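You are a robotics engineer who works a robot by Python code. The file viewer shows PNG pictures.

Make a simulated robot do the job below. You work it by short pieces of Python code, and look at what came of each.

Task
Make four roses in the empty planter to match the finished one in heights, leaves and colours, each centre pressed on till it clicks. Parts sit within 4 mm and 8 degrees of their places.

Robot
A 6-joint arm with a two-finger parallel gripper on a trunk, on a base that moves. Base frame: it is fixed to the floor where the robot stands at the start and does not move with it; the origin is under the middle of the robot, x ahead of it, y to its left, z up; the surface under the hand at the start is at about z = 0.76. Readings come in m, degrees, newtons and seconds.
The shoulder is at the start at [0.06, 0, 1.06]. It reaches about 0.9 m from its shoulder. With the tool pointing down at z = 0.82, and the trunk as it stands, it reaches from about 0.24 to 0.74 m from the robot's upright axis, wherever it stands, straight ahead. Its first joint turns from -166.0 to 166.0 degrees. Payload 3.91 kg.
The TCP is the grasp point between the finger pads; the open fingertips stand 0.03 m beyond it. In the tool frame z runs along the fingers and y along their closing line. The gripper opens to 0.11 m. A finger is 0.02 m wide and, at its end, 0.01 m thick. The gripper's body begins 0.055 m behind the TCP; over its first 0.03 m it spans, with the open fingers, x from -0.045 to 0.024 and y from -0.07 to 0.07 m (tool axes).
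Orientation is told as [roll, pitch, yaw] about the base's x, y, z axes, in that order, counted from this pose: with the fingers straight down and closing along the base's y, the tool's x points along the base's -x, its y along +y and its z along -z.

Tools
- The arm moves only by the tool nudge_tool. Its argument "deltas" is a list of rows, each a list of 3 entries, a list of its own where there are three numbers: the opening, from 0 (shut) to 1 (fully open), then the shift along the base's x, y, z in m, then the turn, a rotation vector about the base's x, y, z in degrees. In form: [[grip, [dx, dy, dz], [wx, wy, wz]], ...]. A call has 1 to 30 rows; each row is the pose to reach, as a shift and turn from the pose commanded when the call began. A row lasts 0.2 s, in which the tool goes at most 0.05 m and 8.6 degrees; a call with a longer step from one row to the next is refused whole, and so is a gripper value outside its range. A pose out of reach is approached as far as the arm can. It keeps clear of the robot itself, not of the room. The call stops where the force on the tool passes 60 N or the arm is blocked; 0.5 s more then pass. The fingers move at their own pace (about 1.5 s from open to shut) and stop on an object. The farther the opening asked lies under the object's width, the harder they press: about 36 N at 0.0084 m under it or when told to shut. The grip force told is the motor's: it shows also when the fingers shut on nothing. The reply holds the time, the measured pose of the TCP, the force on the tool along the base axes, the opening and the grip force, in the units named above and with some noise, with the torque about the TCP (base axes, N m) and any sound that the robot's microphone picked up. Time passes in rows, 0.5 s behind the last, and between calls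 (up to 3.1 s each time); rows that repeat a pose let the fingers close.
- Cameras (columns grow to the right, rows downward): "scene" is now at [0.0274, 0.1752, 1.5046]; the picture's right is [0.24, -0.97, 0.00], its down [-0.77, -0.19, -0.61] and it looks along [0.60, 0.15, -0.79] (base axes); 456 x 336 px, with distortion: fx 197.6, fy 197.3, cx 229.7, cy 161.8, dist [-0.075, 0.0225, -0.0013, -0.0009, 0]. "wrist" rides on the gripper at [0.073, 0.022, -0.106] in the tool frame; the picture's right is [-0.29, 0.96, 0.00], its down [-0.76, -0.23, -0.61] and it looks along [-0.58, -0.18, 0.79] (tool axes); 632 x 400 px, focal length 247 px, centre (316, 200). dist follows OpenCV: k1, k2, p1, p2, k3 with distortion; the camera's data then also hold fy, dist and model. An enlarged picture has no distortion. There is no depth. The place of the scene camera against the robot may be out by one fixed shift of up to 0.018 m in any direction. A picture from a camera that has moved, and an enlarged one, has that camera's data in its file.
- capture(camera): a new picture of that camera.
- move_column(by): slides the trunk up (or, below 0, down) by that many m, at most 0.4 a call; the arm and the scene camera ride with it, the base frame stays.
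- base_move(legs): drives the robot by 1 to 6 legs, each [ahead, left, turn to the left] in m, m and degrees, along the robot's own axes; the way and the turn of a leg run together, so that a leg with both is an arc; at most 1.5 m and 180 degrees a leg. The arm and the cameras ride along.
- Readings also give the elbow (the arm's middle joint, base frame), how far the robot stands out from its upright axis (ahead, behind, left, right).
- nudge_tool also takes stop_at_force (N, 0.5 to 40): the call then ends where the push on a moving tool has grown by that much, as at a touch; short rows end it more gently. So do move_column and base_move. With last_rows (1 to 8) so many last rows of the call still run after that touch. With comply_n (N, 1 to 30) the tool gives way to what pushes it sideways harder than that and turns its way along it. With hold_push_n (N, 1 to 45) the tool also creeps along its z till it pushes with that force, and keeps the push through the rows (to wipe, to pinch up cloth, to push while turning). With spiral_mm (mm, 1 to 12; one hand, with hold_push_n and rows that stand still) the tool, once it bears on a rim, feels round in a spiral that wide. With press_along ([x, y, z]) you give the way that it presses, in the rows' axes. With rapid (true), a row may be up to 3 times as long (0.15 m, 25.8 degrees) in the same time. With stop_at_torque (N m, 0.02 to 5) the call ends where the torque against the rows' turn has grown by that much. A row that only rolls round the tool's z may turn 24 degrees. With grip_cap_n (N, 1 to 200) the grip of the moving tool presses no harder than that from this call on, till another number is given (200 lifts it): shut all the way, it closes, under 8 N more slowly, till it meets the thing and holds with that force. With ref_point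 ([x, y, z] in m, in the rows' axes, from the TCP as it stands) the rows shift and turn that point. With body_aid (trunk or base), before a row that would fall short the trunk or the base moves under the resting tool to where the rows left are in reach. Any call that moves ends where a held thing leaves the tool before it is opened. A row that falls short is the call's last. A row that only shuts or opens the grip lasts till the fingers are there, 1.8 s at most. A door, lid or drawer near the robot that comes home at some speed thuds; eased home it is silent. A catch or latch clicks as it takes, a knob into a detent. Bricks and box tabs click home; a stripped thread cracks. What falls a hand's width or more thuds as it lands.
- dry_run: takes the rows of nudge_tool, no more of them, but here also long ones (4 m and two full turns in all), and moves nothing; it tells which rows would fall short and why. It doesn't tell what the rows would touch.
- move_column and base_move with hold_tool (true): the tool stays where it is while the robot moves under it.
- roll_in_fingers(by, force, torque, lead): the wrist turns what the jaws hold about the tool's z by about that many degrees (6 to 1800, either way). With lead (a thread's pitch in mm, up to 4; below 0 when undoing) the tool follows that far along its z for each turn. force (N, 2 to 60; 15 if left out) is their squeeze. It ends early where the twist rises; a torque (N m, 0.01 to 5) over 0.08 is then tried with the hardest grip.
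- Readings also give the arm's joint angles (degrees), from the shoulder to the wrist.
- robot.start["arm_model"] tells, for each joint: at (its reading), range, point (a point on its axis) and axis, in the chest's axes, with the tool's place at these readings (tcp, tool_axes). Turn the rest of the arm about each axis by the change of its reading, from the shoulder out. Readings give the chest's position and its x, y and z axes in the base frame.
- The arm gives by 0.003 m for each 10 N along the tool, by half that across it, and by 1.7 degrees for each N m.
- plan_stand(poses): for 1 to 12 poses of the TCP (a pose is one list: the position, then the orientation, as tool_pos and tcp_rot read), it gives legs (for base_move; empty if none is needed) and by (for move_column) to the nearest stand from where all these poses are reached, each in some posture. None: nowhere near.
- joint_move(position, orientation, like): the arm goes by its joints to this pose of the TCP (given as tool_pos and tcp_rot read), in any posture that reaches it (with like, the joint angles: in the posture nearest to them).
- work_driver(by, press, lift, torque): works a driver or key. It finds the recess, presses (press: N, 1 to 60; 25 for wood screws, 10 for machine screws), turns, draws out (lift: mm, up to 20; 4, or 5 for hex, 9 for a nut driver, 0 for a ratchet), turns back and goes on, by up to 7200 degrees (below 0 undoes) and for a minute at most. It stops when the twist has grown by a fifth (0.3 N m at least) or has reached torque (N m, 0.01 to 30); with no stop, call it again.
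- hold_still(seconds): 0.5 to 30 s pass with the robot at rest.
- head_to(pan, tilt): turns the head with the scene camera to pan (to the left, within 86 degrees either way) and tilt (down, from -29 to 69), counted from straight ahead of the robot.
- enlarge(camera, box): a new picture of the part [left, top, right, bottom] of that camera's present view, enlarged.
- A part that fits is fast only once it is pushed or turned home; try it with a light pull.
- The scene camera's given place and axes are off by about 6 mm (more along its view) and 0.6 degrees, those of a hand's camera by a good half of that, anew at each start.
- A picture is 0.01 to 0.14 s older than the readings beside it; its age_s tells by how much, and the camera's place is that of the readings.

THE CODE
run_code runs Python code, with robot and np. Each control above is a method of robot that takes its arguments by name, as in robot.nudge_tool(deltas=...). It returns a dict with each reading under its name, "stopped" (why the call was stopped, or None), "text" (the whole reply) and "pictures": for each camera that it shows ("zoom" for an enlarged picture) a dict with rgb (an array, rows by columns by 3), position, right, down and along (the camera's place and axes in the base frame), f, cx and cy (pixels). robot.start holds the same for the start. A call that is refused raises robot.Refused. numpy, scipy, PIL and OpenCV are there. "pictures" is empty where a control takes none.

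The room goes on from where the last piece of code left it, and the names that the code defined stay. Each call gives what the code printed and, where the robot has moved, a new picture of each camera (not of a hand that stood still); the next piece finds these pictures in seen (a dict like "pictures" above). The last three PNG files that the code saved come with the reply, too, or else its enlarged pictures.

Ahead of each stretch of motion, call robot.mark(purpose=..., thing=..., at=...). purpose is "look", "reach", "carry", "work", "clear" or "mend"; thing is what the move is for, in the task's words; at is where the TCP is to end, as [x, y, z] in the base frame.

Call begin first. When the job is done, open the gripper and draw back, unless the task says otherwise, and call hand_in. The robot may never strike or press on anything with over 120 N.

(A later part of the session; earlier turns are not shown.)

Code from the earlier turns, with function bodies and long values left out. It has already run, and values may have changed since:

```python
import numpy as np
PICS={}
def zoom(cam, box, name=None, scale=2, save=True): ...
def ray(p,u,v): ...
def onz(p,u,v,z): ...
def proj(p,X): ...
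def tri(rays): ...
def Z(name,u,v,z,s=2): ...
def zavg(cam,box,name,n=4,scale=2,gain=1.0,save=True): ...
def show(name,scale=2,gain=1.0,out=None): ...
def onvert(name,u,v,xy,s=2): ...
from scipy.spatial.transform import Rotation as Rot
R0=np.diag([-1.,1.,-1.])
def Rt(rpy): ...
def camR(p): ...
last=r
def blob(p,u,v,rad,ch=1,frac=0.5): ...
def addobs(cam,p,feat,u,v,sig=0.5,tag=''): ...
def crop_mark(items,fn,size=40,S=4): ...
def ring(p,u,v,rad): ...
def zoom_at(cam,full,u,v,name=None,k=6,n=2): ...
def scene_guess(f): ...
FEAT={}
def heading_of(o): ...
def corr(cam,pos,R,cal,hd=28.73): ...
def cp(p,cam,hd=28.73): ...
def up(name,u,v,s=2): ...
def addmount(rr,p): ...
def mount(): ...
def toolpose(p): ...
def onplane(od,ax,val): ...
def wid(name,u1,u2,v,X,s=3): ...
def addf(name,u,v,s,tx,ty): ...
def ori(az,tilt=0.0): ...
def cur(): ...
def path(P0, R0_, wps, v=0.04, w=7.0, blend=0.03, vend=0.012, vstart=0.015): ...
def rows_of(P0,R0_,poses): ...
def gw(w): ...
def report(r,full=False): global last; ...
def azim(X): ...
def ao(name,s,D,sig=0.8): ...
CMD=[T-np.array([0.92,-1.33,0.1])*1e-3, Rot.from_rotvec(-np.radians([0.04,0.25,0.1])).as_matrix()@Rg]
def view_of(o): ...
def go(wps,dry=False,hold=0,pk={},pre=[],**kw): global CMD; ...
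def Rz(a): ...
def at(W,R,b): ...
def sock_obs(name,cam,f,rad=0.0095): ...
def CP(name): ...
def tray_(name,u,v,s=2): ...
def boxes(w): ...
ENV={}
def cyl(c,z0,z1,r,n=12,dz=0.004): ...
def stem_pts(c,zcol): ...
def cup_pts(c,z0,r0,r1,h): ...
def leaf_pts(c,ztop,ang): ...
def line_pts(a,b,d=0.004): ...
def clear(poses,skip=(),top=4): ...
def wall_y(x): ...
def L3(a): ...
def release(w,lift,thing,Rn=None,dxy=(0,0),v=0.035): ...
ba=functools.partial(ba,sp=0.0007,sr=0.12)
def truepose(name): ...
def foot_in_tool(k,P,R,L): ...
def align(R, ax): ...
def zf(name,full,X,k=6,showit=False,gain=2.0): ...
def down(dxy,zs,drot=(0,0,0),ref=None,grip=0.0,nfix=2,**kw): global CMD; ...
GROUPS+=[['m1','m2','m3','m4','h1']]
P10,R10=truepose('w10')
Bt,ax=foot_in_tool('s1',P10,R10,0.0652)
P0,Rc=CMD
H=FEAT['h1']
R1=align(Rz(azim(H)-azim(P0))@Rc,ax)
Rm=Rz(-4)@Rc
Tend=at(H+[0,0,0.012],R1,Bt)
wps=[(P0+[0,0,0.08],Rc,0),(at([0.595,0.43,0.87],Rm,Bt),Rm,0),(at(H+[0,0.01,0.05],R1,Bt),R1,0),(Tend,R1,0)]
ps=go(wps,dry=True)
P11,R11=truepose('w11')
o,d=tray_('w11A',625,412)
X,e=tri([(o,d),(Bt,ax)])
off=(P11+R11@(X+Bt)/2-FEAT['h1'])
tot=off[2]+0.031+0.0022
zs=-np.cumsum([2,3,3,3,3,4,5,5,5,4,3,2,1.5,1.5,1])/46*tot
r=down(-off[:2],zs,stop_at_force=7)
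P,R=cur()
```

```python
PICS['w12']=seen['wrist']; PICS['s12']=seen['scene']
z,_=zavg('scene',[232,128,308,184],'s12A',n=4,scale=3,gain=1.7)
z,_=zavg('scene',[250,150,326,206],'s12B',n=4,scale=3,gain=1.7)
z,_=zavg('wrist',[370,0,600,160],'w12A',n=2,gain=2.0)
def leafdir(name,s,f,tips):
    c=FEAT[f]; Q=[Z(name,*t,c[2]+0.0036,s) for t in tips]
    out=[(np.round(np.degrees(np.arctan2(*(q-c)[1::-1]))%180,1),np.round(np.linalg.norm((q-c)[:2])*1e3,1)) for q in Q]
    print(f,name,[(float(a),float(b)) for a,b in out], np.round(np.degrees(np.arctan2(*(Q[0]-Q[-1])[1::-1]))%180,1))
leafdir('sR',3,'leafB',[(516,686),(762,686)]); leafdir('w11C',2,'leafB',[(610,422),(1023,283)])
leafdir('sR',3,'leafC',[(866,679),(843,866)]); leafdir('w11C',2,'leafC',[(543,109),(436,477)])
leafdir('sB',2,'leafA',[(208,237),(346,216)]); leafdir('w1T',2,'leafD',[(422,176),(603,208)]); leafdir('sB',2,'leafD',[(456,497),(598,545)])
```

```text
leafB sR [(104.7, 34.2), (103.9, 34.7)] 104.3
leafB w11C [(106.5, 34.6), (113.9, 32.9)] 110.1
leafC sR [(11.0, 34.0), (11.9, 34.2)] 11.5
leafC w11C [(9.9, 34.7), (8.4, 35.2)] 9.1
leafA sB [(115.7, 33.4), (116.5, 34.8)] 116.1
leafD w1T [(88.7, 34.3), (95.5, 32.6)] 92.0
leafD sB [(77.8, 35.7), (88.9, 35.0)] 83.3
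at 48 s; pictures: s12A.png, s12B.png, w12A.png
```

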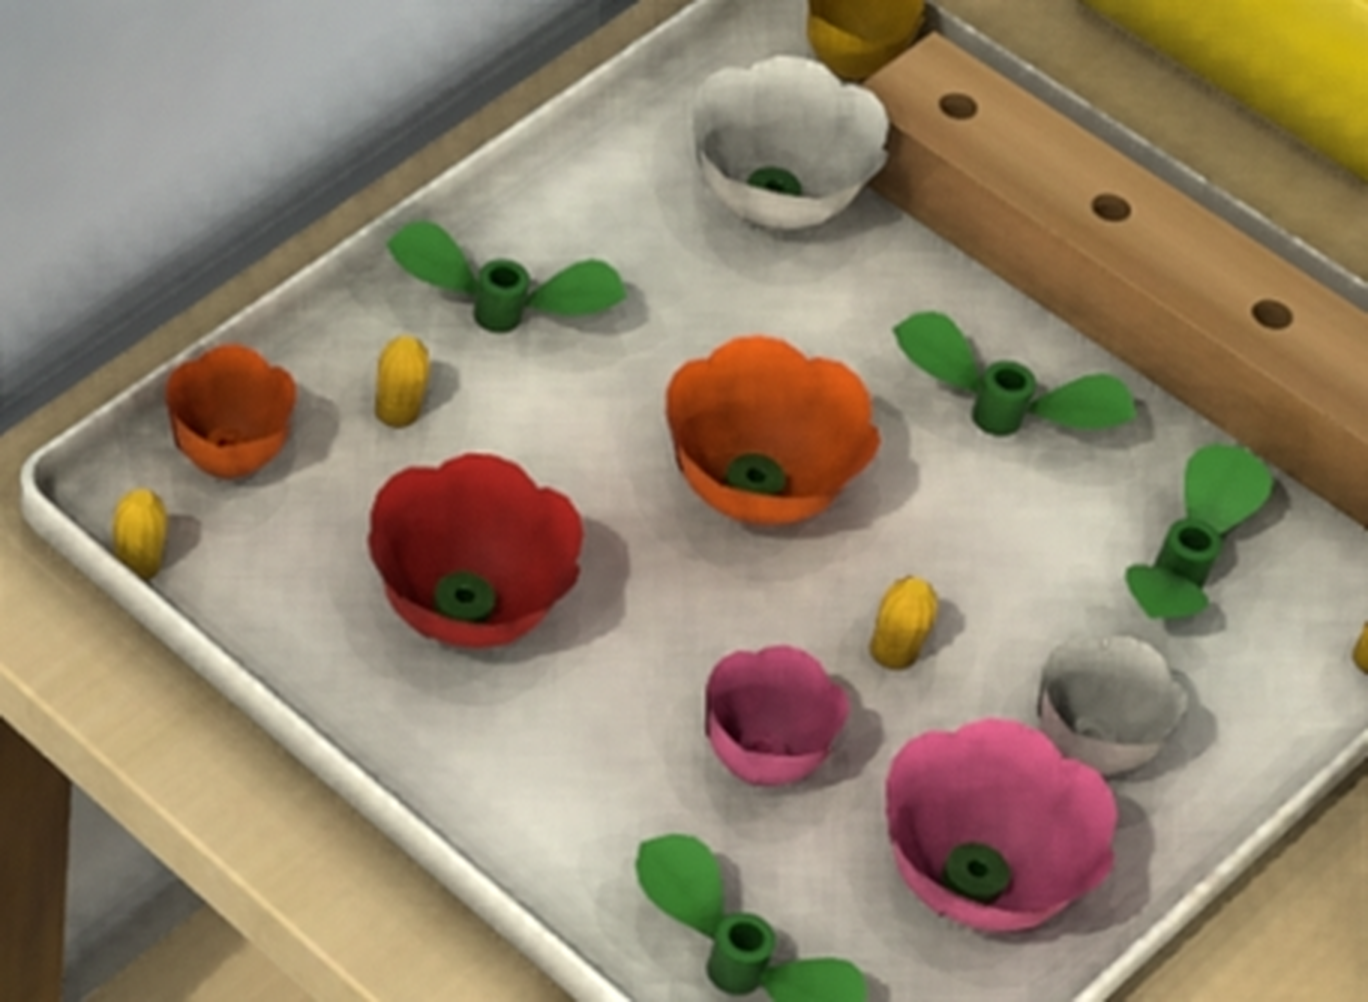

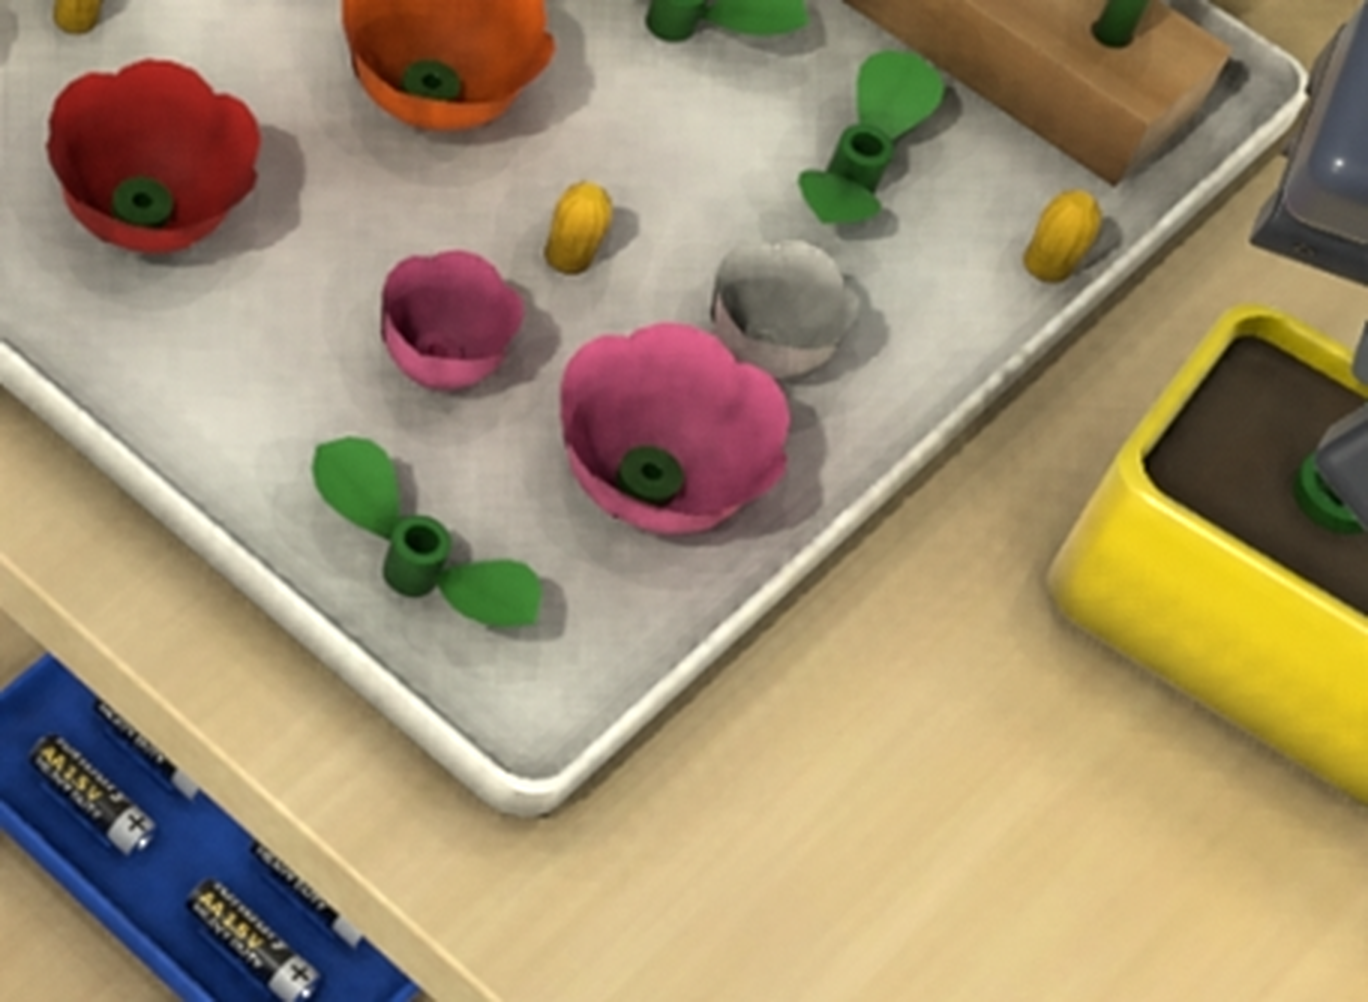

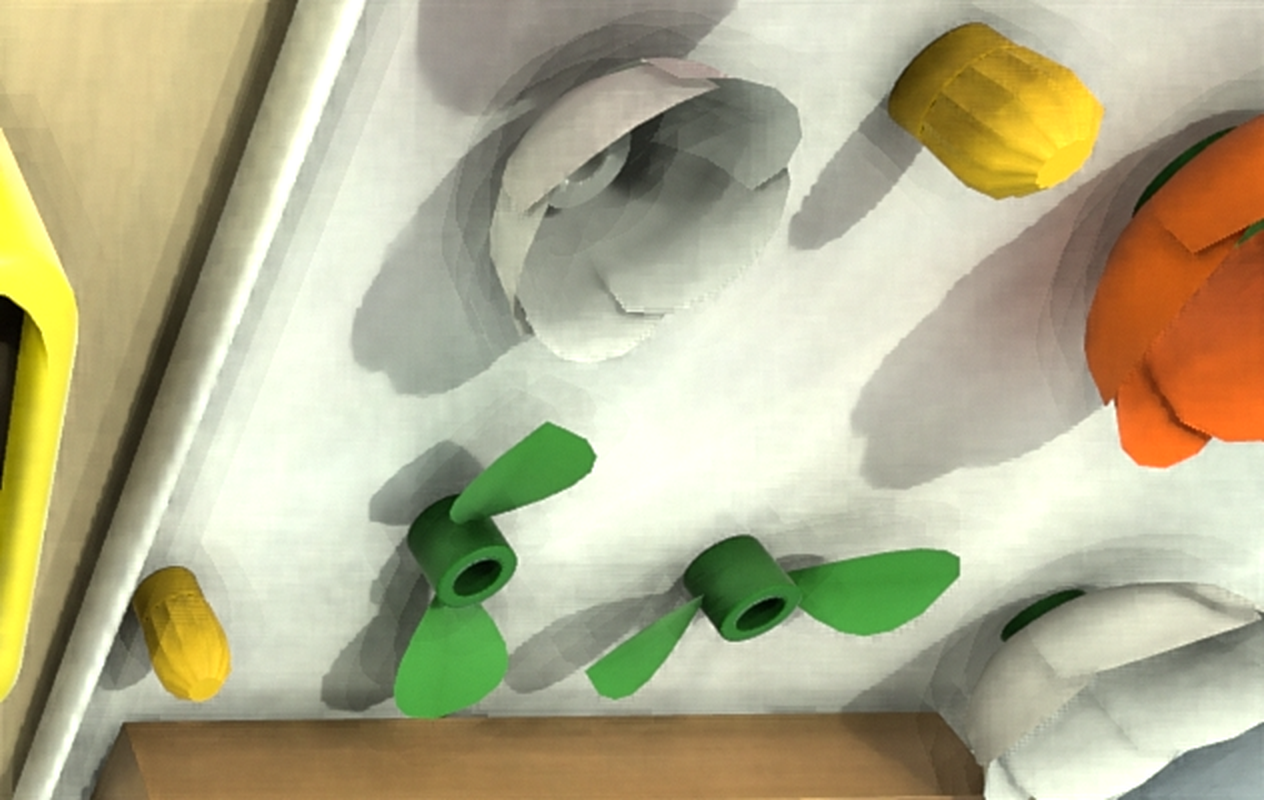

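```python
ao('w12A',2,{'c3':(1062,165),'c4':(201,689),'leafC':(478,577),'leafB':(761,612)},1.0)
ao('w11C',2,{'c4':(172,427)},1.0)
ao('s12A',3,{'c1':(142,497),'c2':(407,344),'c3':(913,584),'leafA':(505,277),'leafB':(1011,380),'leafC':(1195,539),'leafD':(745,936),'Ored':(465,596),'Oorange':(756,475),'Opink':(978,868),'Owhite':(774,186),'s1hole':(958,106),'s2hole':(1112,207),'s3hole':(1272,314)},0.7)
ao('s12A',3,{'Iorange':(227,441)},1.5)
ao('s12B',3,{'c4':(1081,198),'leafD':(422,540)},0.8)
ao('w1T',2,{'c1':(1026,300),'c3':(467,490),'Iwhite':(330,455),'Ipink':(527,347)},1.2)
GROUPS+=[['c1','c2','c3','c4'],['Iyellow','Iorange','Ipink','Iwhite','Owhite']]
ba(only=['c1','c2','c3','c4','Iyellow','Iorange','Ipink','Iwhite','Owhite','Ored','Oorange','Opink','leafA','leafB','leafC','leafD'])
leafdir('s12B',3,'leafD',[(318,445),(535,622)]); leafdir('s12A',3,'leafA',[(388,243),(626,294)]); leafdir('s12A',3,'leafB',[(893,328),(1135,415)]); leafdir('w12A',2,'leafB',[(587,673),(959,557)]); leafdir('w12A',2,'leafC',[(548,423),(425,718)])
```

```text
rms 0.44 finger rms 0.94 [0.0299 0.0098]
wrist t [1.86 0.78 1.41] +- [0.26 0.67 0.78]  r [-0.355  0.241  0.309] +- [0.119 0.088 0.075]
 view w12 [-0.22  0.23 -0.2 ] [-0.013  0.009  0.042]
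 view w2 [-0.49 -0.07 -0.35] [-0.031  0.03  -0.013]
 view w3 [-0.16 -1.19 -0.28] [-0.05  -0.005 -0.039]
 view w5 [0.58 0.01 0.18] [-0.003 -0.081  0.013]
 view w6 [-0.31  0.29 -0.18] [ 0.04   0.041 -0.006]
 view w7 [0.68 0.15 0.44] [ 0.019 -0.065 -0.019]
 view w8 [ 0.46  0.51 -0.04] [ 0.077 -0.043 -0.005]
 view w9 [ 0.75 -0.45  0.29] [-0.027 -0.071 -0.04 ]
Iorange [0.4622 0.6    0.7714] [1.72 1.64 1.3 ]
Ipink [0.478  0.4311 0.7714] [1.13 1.16 1.29]
Iwhite [0.5392 0.3708 0.7714] [1.28 1.13 1.27]
Iyellow [0.7141 0.5622 0.7714] [0.98 0.88 1.31]
Oorange [0.5521 0.4857 0.7714] [0.75 0.64 1.26]
Opink [0.4831 0.3696 0.7713] [0.59 0.52 1.26]
Ored [0.4639 0.5184 0.7714] [0.73 0.74 1.26]
Owhite [0.6477 0.5458 0.7714] [0.72 0.7  1.26]
c1 [0.4184 0.5945 0.7894] [0.93 1.1  1.37]
c2 [0.5107 0.5773 0.7893] [1.15 1.04 1.35]
c3 [0.535  0.427  0.7893] [0.7  0.8  1.34]
c4 [0.6213 0.3302 0.7893] [0.96 0.54 1.35]
leafA [0.5587 0.5787 0.778 ] [0.85 0.82 1.25]
leafB [0.6241 0.4515 0.778 ] [0.76 0.6  1.24]
leafC [0.6089 0.3839 0.778 ] [0.72 0.49 1.23]
leafD [0.4221 0.399  0.7779] [0.57 0.6  1.25]
leafD s12B [(85.0, 34.6), (84.8, 35.1)] 84.9
leafA s12A [(116.0, 34.1), (116.4, 34.8)] 116.2
leafB s12A [(105.3, 34.7), (105.1, 34.7)] 105.2
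leafB w12A [(105.7, 34.9), (115.4, 32.2)] 110.3
leafC w12A [(9.8, 34.8), (5.6, 34.1)] 7.7
at 48 s; pictures: none, as the robot has not moved
```

```python
ZF=0.7612
print('rim corner',tri([up('sB',628,637),up('w1T',390,38),up('s1T',574,940,3)]))
print('rim corner',tri([up('sB',50,445),up('w1T',1096,290),up('s1T',168,597,3)]))
print('rim corner',tri([up('sB',872,117),up('w1T',100,745),up('s1T',961,595,3)]))
ZR=0.772
def rimline(a,b,name,s): return Z(name,*a,ZR,s),Z(name,*b,ZR,s)
near=rimline((110,470),(590,630),'sB',2); right=rimline((660,590),(860,150),'sB',2); left=rimline((70,410),(340,30),'sB',2); far=rimline((350,337),(1180,556),'sR',3)
print(near,right,left,far)
def isect(l1,l2):
    A=np.c_[(l1[1]-l1[0])[:2],-(l2[1]-l2[0])[:2]]; t=np.linalg.solve(A,(l2[0]-l1[0])[:2]); return l1[0]+t[0]*(l1[1]-l1[0])
TC=[isect(near,left),isect(near,right),isect(far,right),isect(far,left)]; print(TC)
rk=[Z('w11C',*a,0.7915) for a in [(124,588),(1082,582),(960,712),(68,727)]]; print('rack',rk)
print('outer rim',[tri([up('w10B',*a),up('w7B',*b),up('w2B',*c)]) for a,b,c in [((690,393),(643,407),(838,317)),((830,213),(783,253),(940,182))]])
```

```text
rim corner (array([0.3824, 0.3396, 0.7782]), [0.001682645784219186, 0.00036688782617399736, 0.0016069300836024276])
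rim corner (array([0.4109, 0.626 , 0.7775]), [0.0013683294021482524, 0.0010889540419248365, 0.002362657208246362])
rim corner (array([0.7195, 0.3092, 0.7683]), [0.000544502526591436, 0.0017028934748503954, 0.002186511457974745])
(array([0.4096, 0.5968, 0.772 ]), array([0.385 , 0.3564, 0.772 ])) (array([0.4115, 0.3329, 0.772 ]), array([0.6915, 0.3093, 0.772 ])) (array([0.436 , 0.6308, 0.772 ]), array([0.7087, 0.6099, 0.772 ])) (array([0.7485, 0.5894, 0.772 ]), array([0.7202, 0.3183, 0.772 ]))
[array([0.4133, 0.6326, 0.772 ]), array([0.3828, 0.3353, 0.772 ]), array([0.7191, 0.307 , 0.772 ]), array([0.7503, 0.6067, 0.772 ])]
rack [array([0.6559, 0.3289, 0.7915]), array([0.6764, 0.5383, 0.7915]), array([0.7164, 0.5401, 0.7915]), array([0.6946, 0.3253, 0.7915])]
outer rim [(array([0.6636, 0.5639, 0.7906]), [0.0006094042525915176, 0.0001443586780755985, 0.000747041800424981]), (array([0.6399, 0.5708, 0.7883]), [0.0004099168750547776, 0.0004974792180484713, 8.913978323488842e-05])]
at 48 s; pictures: none, as the robot has not moved
```

```python
TC=[np.r_[c[:2]*0.995+0.005*np.array([0.0,0.2]),0.776] for c in TC]
ENV['rim']=np.vstack([line_pts(TC[i],TC[(i+1)%4],0.002)+[dx,dy,dz] for i in range(4) for dx,dy,dz in [(0,0,0),(0.002,0.002,-0.002),(-0.002,-0.002,-0.002),(0.002,-0.002,-0.002),(-0.002,0.002,-0.002)]])
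rk=[np.array(q) for q in [(0.6559,0.3289,0.7915),(0.6764,0.5385,0.7915),(0.7160,0.5350,0.7915),(0.6950,0.3250,0.7915)]]
ENV['rack']=np.vstack([line_pts(rk[i],rk[(i+1)%4],0.002)-[0,0,dz] for i in range(4) for dz in (0,0.005,0.01,0.015,0.02)])
LD={'leafA':116.2,'leafB':105.0,'leafC':10.5,'leafD':85.0}
for k,a in LD.items(): ENV[k]=leaf_pts(FEAT[k],FEAT[k][2],a)
for k in ['Ored','Oorange','Opink','Owhite']: ENV[k]=cup_pts(FEAT[k],ZF+0.005,0.009,0.030,0.031)
for k in ['Iyellow','Iorange','Ipink','Iwhite']: ENV[k]=cup_pts(FEAT[k],ZF+0.002,0.006,0.0185,0.03)
for k in ['c1','c2','c3','c4']: ENV[k]=cyl(FEAT[k],ZF,ZF+0.028,0.0072)
ENV['p1']=stem_pts(FEAT['h1'],0.849)
hc=(FEAT['h1']+FEAT['h4'])/2; ea=(FEAT['h1']-FEAT['h4']); ea[2]=0; ea/=np.linalg.norm(ea); eb=np.array([ea[1],-ea[0],0])
pc=[hc+ea*a*0.163+eb*b*0.037+[0,0,0.002] for a,b in[(1,1),(1,-1),(-1,-1),(-1,1)]]
ENV['planter']=np.vstack([line_pts(pc[i],pc[(i+1)%4])-[0,0,dz] for i in range(4) for dz in (0,0.02,0.04)])
g=gw(0.026)
Rg=ori(LD['leafD']-180,0); T=np.r_[FEAT['leafD'][:2],ZF+0.0035+0.03]
r=release(0.026,0.085,'short stem')
robot.mark(purpose='reach', thing='leaf pair', at=L3(T))
wps=[(np.array([0.46,0.36,0.93]),ori(-70,4),g),(T+[0,0,0.06],Rg,g),(T+[0,0,0.03],Rg,g)]
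ps=go(wps,dry=True); o=clear(ps); clear([(T,Rg,g)])
if min(v[0] for k,v in o.items())>0.006: r=go(wps,hold=1)
```

```text
t: 49.5 | tool_pos: [0.5603, 0.2362, 0.9677] | tcp_rot: [0.0, -20.9, 15.3] | ft_force: [0.6, -0.1, 0.0] | moment: [-0.01, 0.02, 0.0] | width: 0.0258 | gripper_force: 0.0 | joint angles: [13.1, 33.1, 0.0, 92.6, -0.3, 33.2, 0.5] | joints allow a turn about the tool's z of: [170.0, -170.0]
  pose [0.5589 0.2363 0.9686] [ -0.1  -21.08  15.33] stopped: None
  err mm [ 0.59 -0.25 -0.44] deg [-0.07 -0.12 -0.27] 6 rows
20 rows; every row is in reach
clearance mm: [('Opink', np.float64(12.4), 'tip', 19), ('p1', np.float64(14.1), 'tip', 2), ('leafD', np.float64(17.6), 'tip', 19), ('Ipink', np.float64(21.4), 'tip', 19)]
clearance mm: [('leafD', np.float64(5.5), 'tip', 0), ('Opink', np.float64(7.7), 'finger', 0), ('rim', np.float64(8.6), 'tip', 0), ('Ipink', np.float64(17.8), 'finger', 0)]
t: 53.8 | tool_pos: [0.4215, 0.3995, 0.823] | tcp_rot: [-0.4, -0.5, -95.4] | ft_force: [1.3, 0.1, 0.6] | moment: [-0.03, 0.0, 0.01] | width: 0.0258 | gripper_force: 0.0 | joint angles: [-11.9, 51.9, 0.0, 88.5, -0.2, 40.1, 136.0] | joints allow a turn about the tool's z of: [30.0, -300.0]
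  pose [0.4207 0.4005 0.8247] [ -0.25  -0.5  -95.23] stopped: None
  err mm [-1.38  1.58 -0.04] deg [-0.48  0.3  -0.23] 21 rows
at 54 s; pictures: scene, wrist
```

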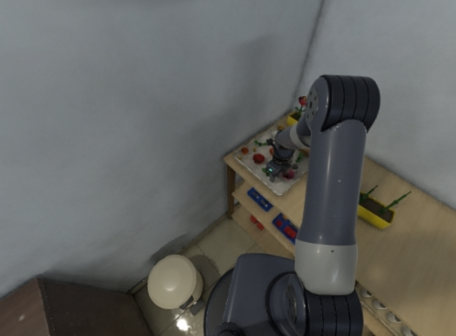

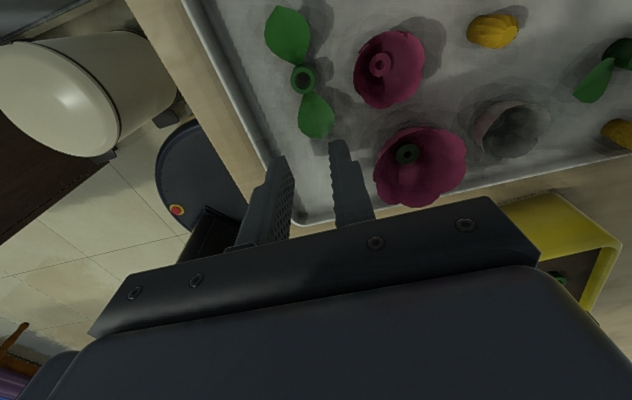

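```python
PICS['w13']=seen['wrist']; PICS['s13']=seen['scene']
for f in ['leafD','Opink','Ipink','Iwhite','c3','leafC']: print(f,proj(CP('w13'),FEAT[f]),proj(CP('s13'),FEAT[f]))
print(Z('w13',303,78,0.778,1))
z,_=zavg('wrist',[230,0,480,215],'w13A',n=2,gain=2.0)
z,_=zavg('scene',[238,140,314,196],'s13A',n=3,scale=3,gain=1.7)
print(last['text'])
```

```text
leafD [[313.9266 151.0762]] [[273.8125 180.4904]]
Opink [[409.9378 151.9382]] [[286.7236 176.6038]]
Ipink [[383.6577  63.9503]] [[274.8515 169.7083]]
Iwhite [[497.4777 120.6627]] [[293.1099 169.0179]]
c3 [[515.3363  28.0942]] [[283.2759 160.6488]]
leafC [[649.1612  53.9984]] [[298.7736 158.0753]]
[0.4337 0.4428 0.778 ]
t: 53.8
tool_pos: [0.4215, 0.3995, 0.823]
tcp_rot: [-0.4, -0.5, -95.4]
ft_force: [1.3, 0.1, 0.6]
moment: [-0.03, 0.0, 0.01]
width: 0.0258
gripper_force: 0.0
joint angles: [-11.9, 51.9, 0.0, 88.5, -0.2, 40.1, 136.0]
elbow: [0.2795, 0.276, 1.3069]
joints allow a turn about the tool's z of: [30.0, -300.0]
trunk travel left (down, up): [-0.5, 0.09]
robot x, y, heading: [0.0225, 0.074, 28.6]
stands out: [0.593, 0.296, 0.296, 0.296]
chest position: [0.0216, 0.0741, 1.0599]
chest axes: [[0.8775, 0.4796, -0.001], [-0.4796, 0.8775, -0.0007], [0.0005, 0.0011, 1.0]]
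head pan, tilt: [14.1, 52.1]
at 54 s; pictures: w13A.png, s13A.png
```

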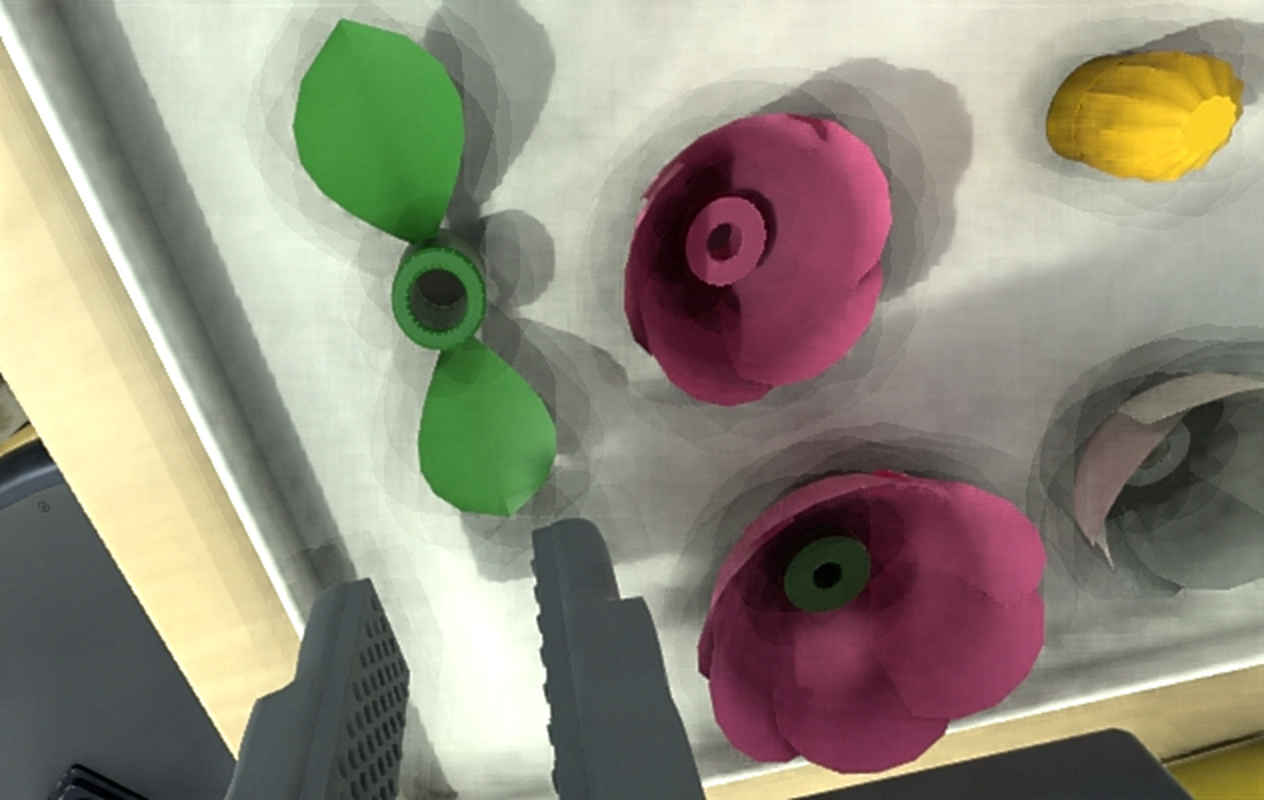

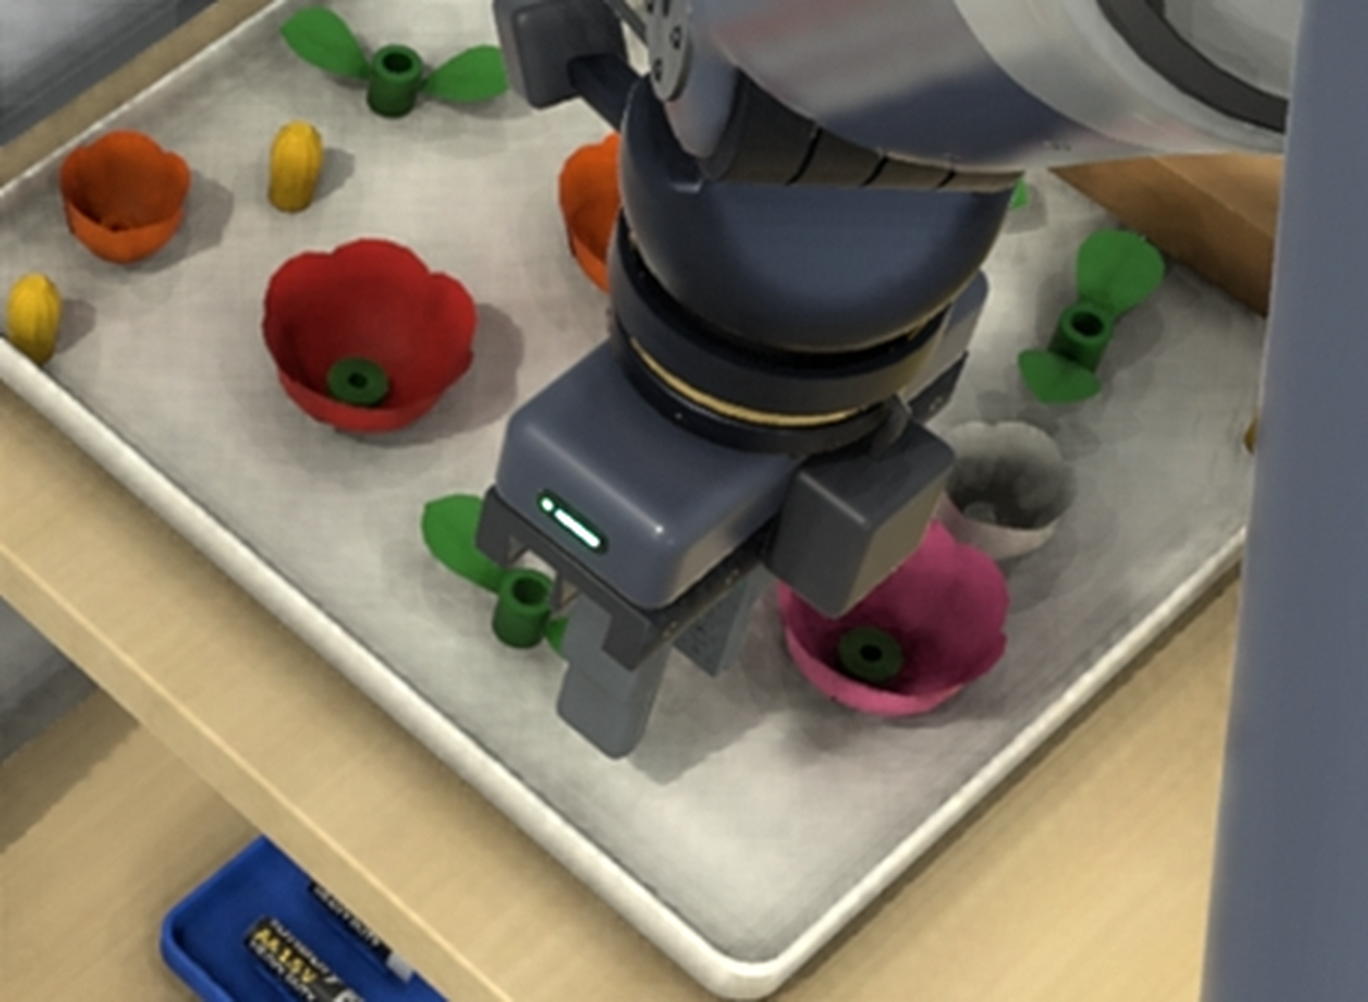

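```python
ao('w13A',2,{'leafD2':(438,299),'Ipink':(725,241),'Opink':(827,574),'c3':(1209,123),'Iwhite':(1155,452)},1.0)
ao('s13A',3,{'leafD2':(527,589),'Opink':(870,653),'Ored':(358,381),'leafC':(1087,322),'leafA':(397,63)},0.7)
GROUPS[1]=GROUPS[1]+['leafD2']
ba(only=['leafD2','Ipink','Opink','Iwhite','c3'])
leafdir('w13A',2,'leafD2',[(343,19),(510,517)])
P13,R13=truepose('w13'); print((P13-CMD[0])*1e3,np.degrees(Rot.from_matrix(R13@CMD[1].T).as_rotvec()))
# rim of the inner cup: fit height so that the outline is centred on its hole
def rimfit(name,s,pts,c):
    best=None
    for zz in np.arange(0.78,0.805,0.0005):
        Q=np.array([Z(name,*p,zz,s) for p in pts]); rr=np.linalg.norm(Q[:,:2]-c[:2],axis=1)
        if best is None or rr.std()<best[0]: best=(rr.std(),zz,rr)
    print(best[1],(best[2]*1e3).round(1))
rimfit('w13A',2,[(830,122),(878,170),(891,225),(880,300),(850,345),(810,375),(740,404),(700,396),(660,365),(636,320),(640,270)],FEAT['Ipink'])
rimfit('w13A',2,[(990,485),(1030,520),(1045,570),(1042,650),(1010,700),(930,745),(880,772),(830,768),(760,762),(725,735),(710,680)],FEAT['Opink'])
rimfit('s12A',3,[(372,530),(380,490),(420,466),(470,454),(510,465),(560,495),(582,535),(578,575),(540,612),(480,622),(420,603),(385,575)],FEAT['Ored'])
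rimfit('s12A',3,[(708,700),(715,668),(745,652),(785,647),(820,662),(845,700),(835,735),(800,756),(760,755),(722,735)],FEAT['Ipink'])
```

```text
rms 0.44 finger rms 0.94 [0.0295 0.0098]
wrist t [1.85 1.1  0.96] +- [0.26 0.66 0.74]  r [-0.326  0.27   0.289] +- [0.116 0.087 0.073]
 view w13 [1.07 0.3  0.13] [ 0.027 -0.082  0.022]
 view w2 [-0.62 -0.06 -0.47] [-0.032  0.043 -0.012]
 view w3 [-0.34 -1.19 -0.36] [-0.047  0.006 -0.037]
 view w5 [ 0.56 -0.03  0.18] [-0.007 -0.08   0.011]
 view w6 [-0.32  0.25 -0.19] [ 0.035  0.043 -0.006]
 view w7 [0.47 0.15 0.39] [ 0.02  -0.049 -0.017]
 view w8 [ 0.44  0.48 -0.04] [ 0.072 -0.041 -0.005]
 view w9 [ 0.73 -0.47  0.27] [-0.029 -0.068 -0.04 ]
Ipink [0.4774 0.4319 0.772 ] [0.55 0.54 1.17]
Iwhite [0.5395 0.3712 0.772 ] [0.64 0.61 1.15]
Opink [0.4825 0.3693 0.7721] [0.47 0.42 1.12]
c3 [0.5341 0.4265 0.7903] [0.53 0.48 1.15]
leafD2 [0.4345 0.4423 0.7788] [0.56 0.54 1.16]
leafD2 w13A [(85.8, 34.7), (86.5, 35.3)] 86.1
[-0.1423  1.9207  0.0176] [-0.452   0.2156 -0.209 ]
0.7944999999999984 [17.6 17.1 16.8 17.1 16.7 16.1 17.1 17.  16.8 17.  16.1]
0.7974999999999981 [29.8 29.  27.7 29.3 29.8 27.1 29.4 27.1 29.2 28.9 27.1]
0.7969999999999982 [26.8 28.5 27.2 28.5 27.2 27.8 28.2 28.7 28.9 28.3 27.4 27.7]
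0.7904999999999989 [16.7 17.  16.3 18.  18.5 18.3 17.7 17.9 18.  18.2]
at 54 s; pictures: none, as the robot has not moved
```

```python
ZF=0.762
del ENV['leafD']; LD['leafD2']=86.1; ENV['leafD2']=leaf_pts(FEAT['leafD2'],FEAT['leafD2'][2],86.1)
for k in ['Ored','Oorange','Opink','Owhite']: ENV[k]=cup_pts(FEAT[k],ZF+0.005,0.009,0.0295,0.031)
for k in ['Iyellow','Iorange','Ipink','Iwhite']: ENV[k]=cup_pts(FEAT[k],ZF+0.002,0.006,0.0175,0.030)
g=gw(0.021); Rg=ori(86.1-180,0); T=np.r_[FEAT['leafD2'][:2],ZF+0.006+0.03]+[-0.0012,-0.001,0]
robot.mark(purpose='reach', thing='leaf pair', at=L3(T))
wps=[(T+[0,0,0.03],Rg,g),(T,Rg,g)]
pk=dict(v=0.018,blend=0.014,vend=0.008)
ps=go(wps,dry=True,pk=pk); o=clear(ps)
r=go(wps,hold=1,pk=pk)
def snap(n):
    PICS['w%d'%n]=robot.capture(camera='wrist')['pictures']['wrist']; PICS['s%d'%n]=robot.capture(camera='scene')['pictures']['scene']
snap(14)
z,_=zavg('wrist',[230,60,470,220],'w14A',n=2,gain=2.2)
```

```text
5 rows; every row is in reach
clearance mm: [('Ipink', np.float64(1.2), 'finger', 4), ('leafD2', np.float64(1.9), 'tip', 3), ('rim', np.float64(17.7), 'tip', 4), ('Opink', np.float64(19.1), 'tip', 0)]
t: 55.2 | tool_pos: [0.4325, 0.4403, 0.798] | tcp_rot: [-0.2, -0.4, -94.2] | ft_force: [0.1, 0.4, -0.5] | moment: [0.02, -0.02, 0.03] | width: 0.0208 | gripper_force: 0.0 | joint angles: [-14.7, 58.5, 0.0, 80.2, 0.0, 41.6, 137.6] | joints allow a turn about the tool's z of: [30.0, -310.0]
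  pose [0.4315 0.4413 0.797 ] [ -0.18  -0.19 -94.19] stopped: None
  err mm [-1.8   0.01 -1.03] deg [-0.18  0.2  -0.29] 6 rows
at 55 s; pictures: scene, wrist, w14A.png
```

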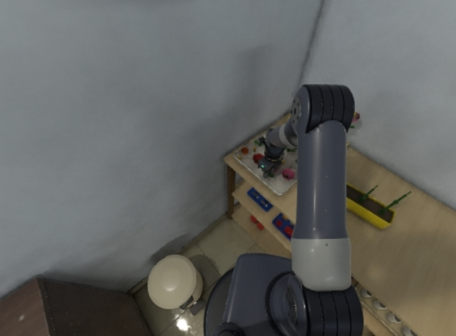

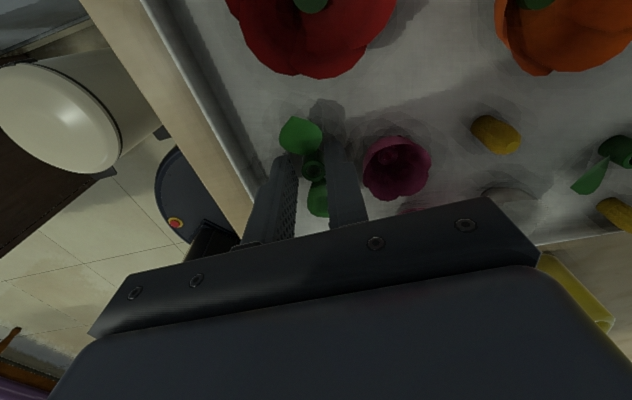

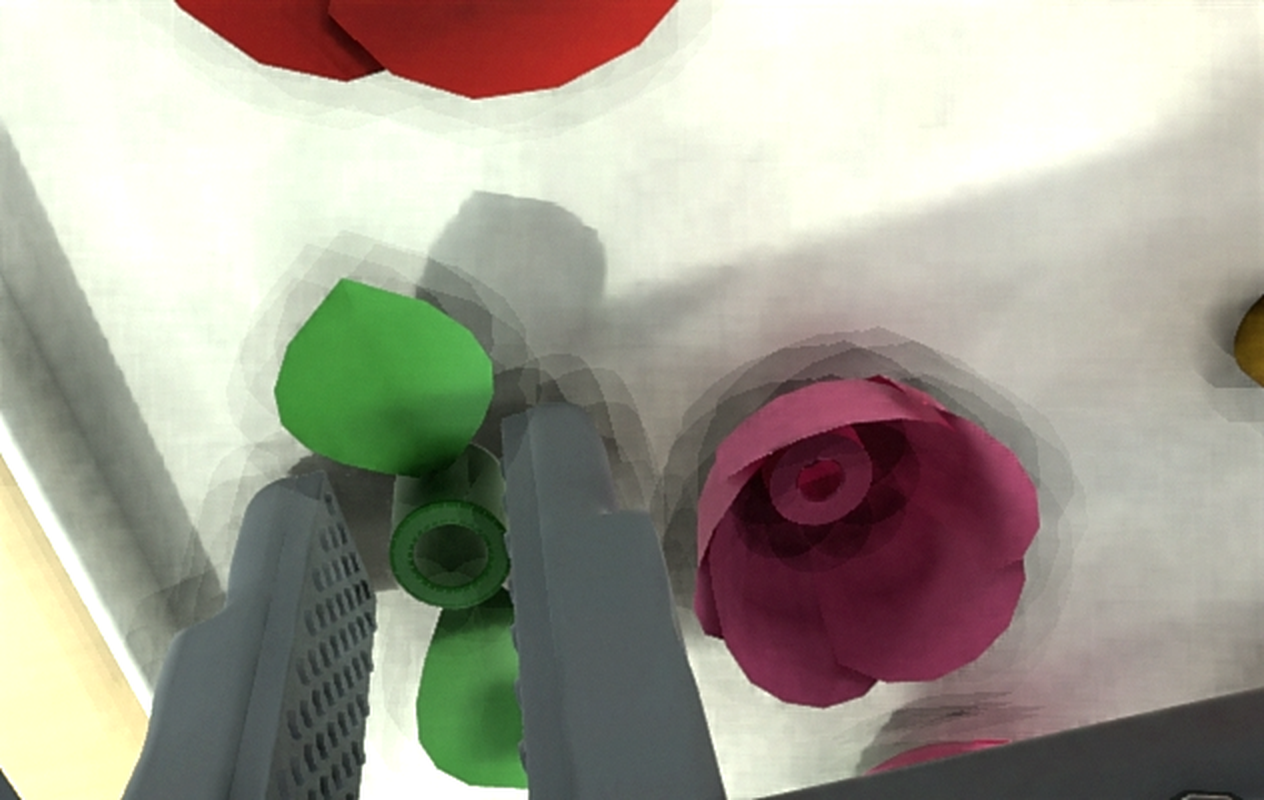

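```python
ao('w14A',2,{'leafD2':(450,555),'Ipink':(819,480)},1.0)
ba(only=['leafD2','Ipink'])
P14,R14=truepose('w14'); hub=R14.T@(FEAT['leafD2']-P14); print('hub in tool',hub*1e3,(P14-CMD[0])*1e3)
d=R14@np.array([hub[0],hub[1],0]); print(d*1e3)
P0,Rc=CMD
rows=[[gw(0.021),L3(d*[1,1,0]),[0,0,0]],[0.0,L3(d*[1,1,0]),[0,0,0]]]
r=robot.nudge_tool(deltas=rows,grip_cap_n=15); CMD[0]=CMD[0]+d*[1,1,0]; report(r)
snap(15)
z=zoom_at('wrist',PICS['w15'],310,160,'w15A',k=3.5); show('w15A',2,2.4)
```

```text
rms 0.44 finger rms 0.94 [0.0293 0.0099]
wrist t [1.88 1.27 0.68] +- [0.26 0.65 0.73]  r [-0.323  0.289  0.273] +- [0.115 0.087 0.072]
 view w14 [0.69 0.25 0.13] [ 0.008 -0.053  0.016]
 view w2 [-0.69 -0.05 -0.53] [-0.033  0.051 -0.011]
 view w3 [-0.42 -1.18 -0.4 ] [-0.046  0.013 -0.036]
 view w5 [ 0.55 -0.03  0.18] [-0.008 -0.078  0.01 ]
 view w6 [-0.33  0.24 -0.19] [ 0.034  0.043 -0.006]
 view w7 [0.38 0.16 0.37] [ 0.021 -0.041 -0.015]
 view w8 [ 0.43  0.47 -0.04] [ 0.071 -0.04  -0.006]
 view w9 [ 0.73 -0.48  0.27] [-0.029 -0.068 -0.041]
Ipink [0.4769 0.4319 0.7724] [0.45 0.46 1.1 ]
leafD2 [0.4343 0.4421 0.7792] [0.46 0.46 1.1 ]
hub in tool [ 0.715   1.9941 17.8076] [-0.9986  0.267  -0.9415]
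[ 2.0408  0.568  -0.0068]
t: 56.1 | tool_pos: [0.4357, 0.4427, 0.798] | tcp_rot: [-0.1, -0.4, -94.2] | ft_force: [-0.1, 0.6, 2.0] | moment: [0.02, -0.03, 0.03] | width: 0.0138 | gripper_force: 13.3 | joint angles: [-14.7, 58.6, 0.0, 79.5, -0.1, 42.2, 137.6] | joints allow a turn about the tool's z of: [30.0, -310.0]
  pose [0.4343 0.4431 0.7984] [ -0.23  -0.36 -94.22] stopped: None
at 56 s; pictures: scene, wrist, w15A.png
```

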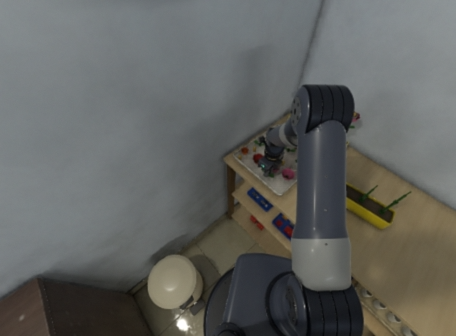

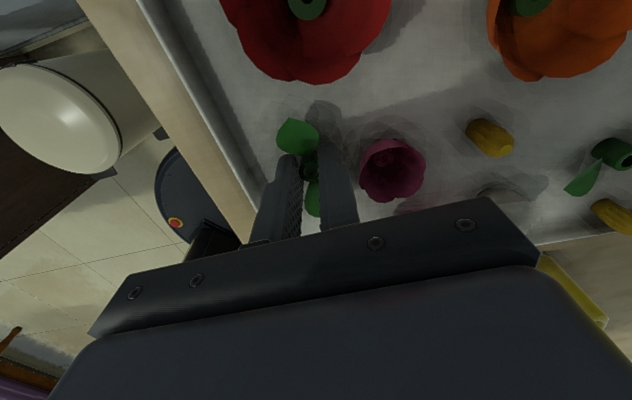

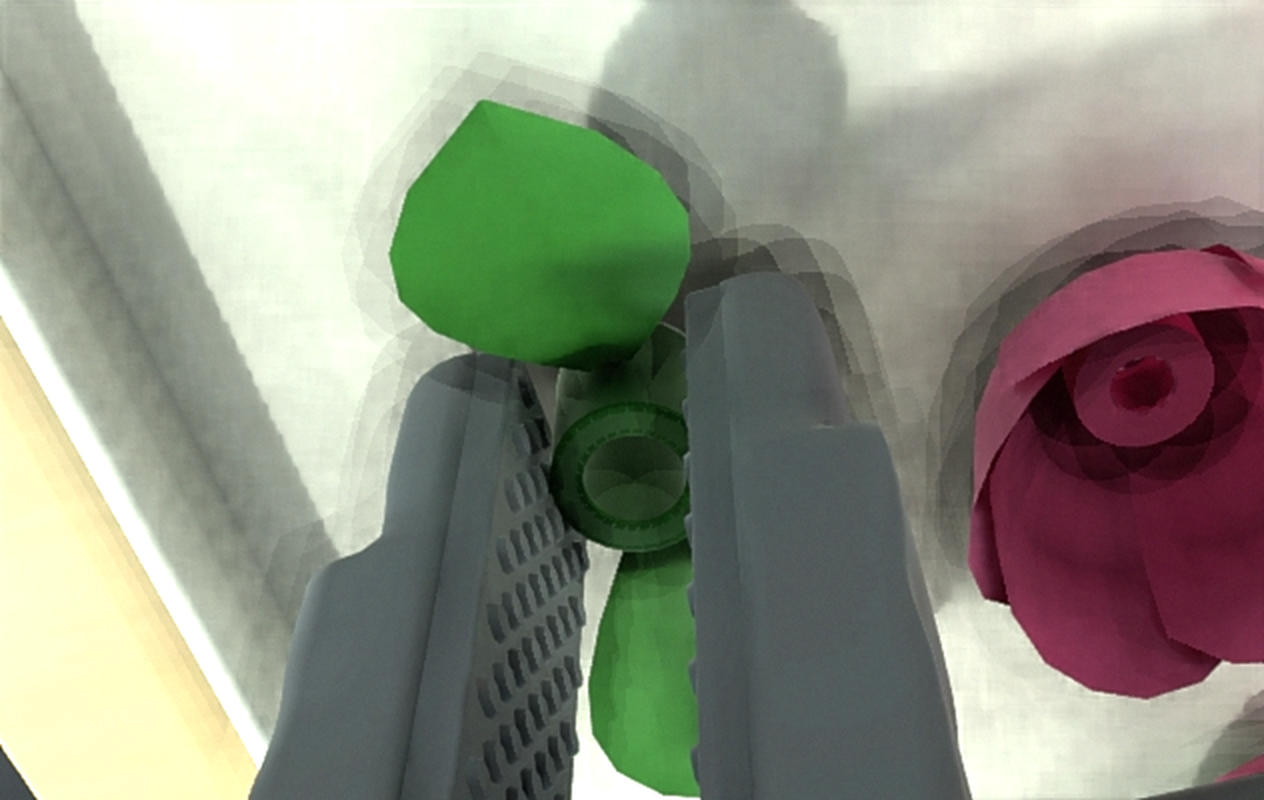

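```python
ao('w15A',2,{'leafD2':(635,477),'Ipink':(1143,385)},1.2)
ba(verbose=False)
def leaf_in_tool(name,f,hubpx,tippx,s=2):
    P,R=truepose(name); zt=(R.T@(FEAT[f]-P))[2]; ax=R.T@np.array([0,0,1.])
    hub=onplane(tray_(name,*hubpx,s),2,zt); tip=onplane(tray_(name,*tippx,s),2,zt-0.0036)
    ax[1]=0; ax/=np.linalg.norm(ax)
    d=tip-hub; d[2]=0; print('hub',hub*1e3,'axis',ax,'leaf angle in tool',np.degrees(np.arctan2(d[1],d[0])),np.linalg.norm(d))
    return hub,ax,d/np.linalg.norm(d)
hub,ax,ld=leaf_in_tool('w15A','leafD2',(635,477),(484,100))
LEAFDIR=116.5
def leaf_R(R,ax,ld,want):
    R=align(R,ax); d=R@ld; a=np.degrees(np.arctan2(d[1],d[0])); return Rz((want-a+180)%360-180)@R
HB=hub-ax*0.0168   # bottom of the hub in the tool frame
TIP={1:0.921,2:0.971,3:0.921,4:0.971}
P0,Rc=CMD; R1=leaf_R(Rc,ax,ld,LEAFDIR); print(Rot.from_matrix(R1@R0.T).as_euler('xyz',degrees=True))
del ENV['leafD2']; HELDW=0.014
W=np.r_[FEAT['h3'][:2],TIP[3]]
Tend=at(W+[0,0,0.005],R1,HB); Tseat=at(np.r_[W[:2],0.849],R1,HB)
wps=[(P0+[0,0,0.07],Rc,0),(np.array([0.49,0.27,0.975]),Rz(15)@Rc,0),(Tend+[0,0.005,0.03],R1,0),(Tend,R1,0)]
ps=go(wps,dry=True); o=clear(ps); clear([(Tseat,R1,gw(0.026))])
robot.mark(purpose='carry', thing='leaf pair', at=L3(Tseat))
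r=go(wps,hold=2); snap(16)
z,_=zavg('wrist',[215,30,425,230],'w16A',n=2,gain=2.2)
zf('s16A','s16',W,showit=True)
```

```text
hub [-0.3401  0.1395 19.5958] axis [-0.0064  0.     -1.    ] leaf angle in tool -0.24684726909256727 0.03476326746341809
[ -0.      -0.3644 -63.7469]
16 rows; every row is in reach
clearance mm: [('Ipink', np.float64(7.7), 'tip', 0), ('p3', np.float64(12.1), 'tip', 15), ('rim', np.float64(25.0), 'tip', 0), ('Opink', np.float64(37.6), 'finger', 0)]
clearance mm: [('p3', np.float64(8.4), 'finger', 0), ('p4', np.float64(23.5), 'body2', 0), ('planter', np.float64(39.3), 'tip', 0), ('p1', np.float64(67.5), 'camera', 0)]
t: 59.8 | tool_pos: [0.5651, 0.0765, 0.9623] | tcp_rot: [-0.1, -0.6, -64.1] | ft_force: [-0.6, -0.6, -0.4] | mean force: [0.06, -0.46, -0.17] | moment: [-0.01, 0.02, 0.0] | width: 0.0137 | gripper_force: 12.6 | joint angles: [31.5, 40.0, 0.0, 79.2, -0.7, 60.6, 61.7] | joints allow a turn about the tool's z of: [110.0, -230.0]
  pose [0.5635 0.0761 0.9621] [ -0.06  -0.56 -64.16] stopped: None
  err mm [-0.96 -1.14 -0.31] deg [-0.2  -0.03 -0.41] 18 rows
at 60 s; pictures: scene, wrist, w16A.png, s16A.png
```

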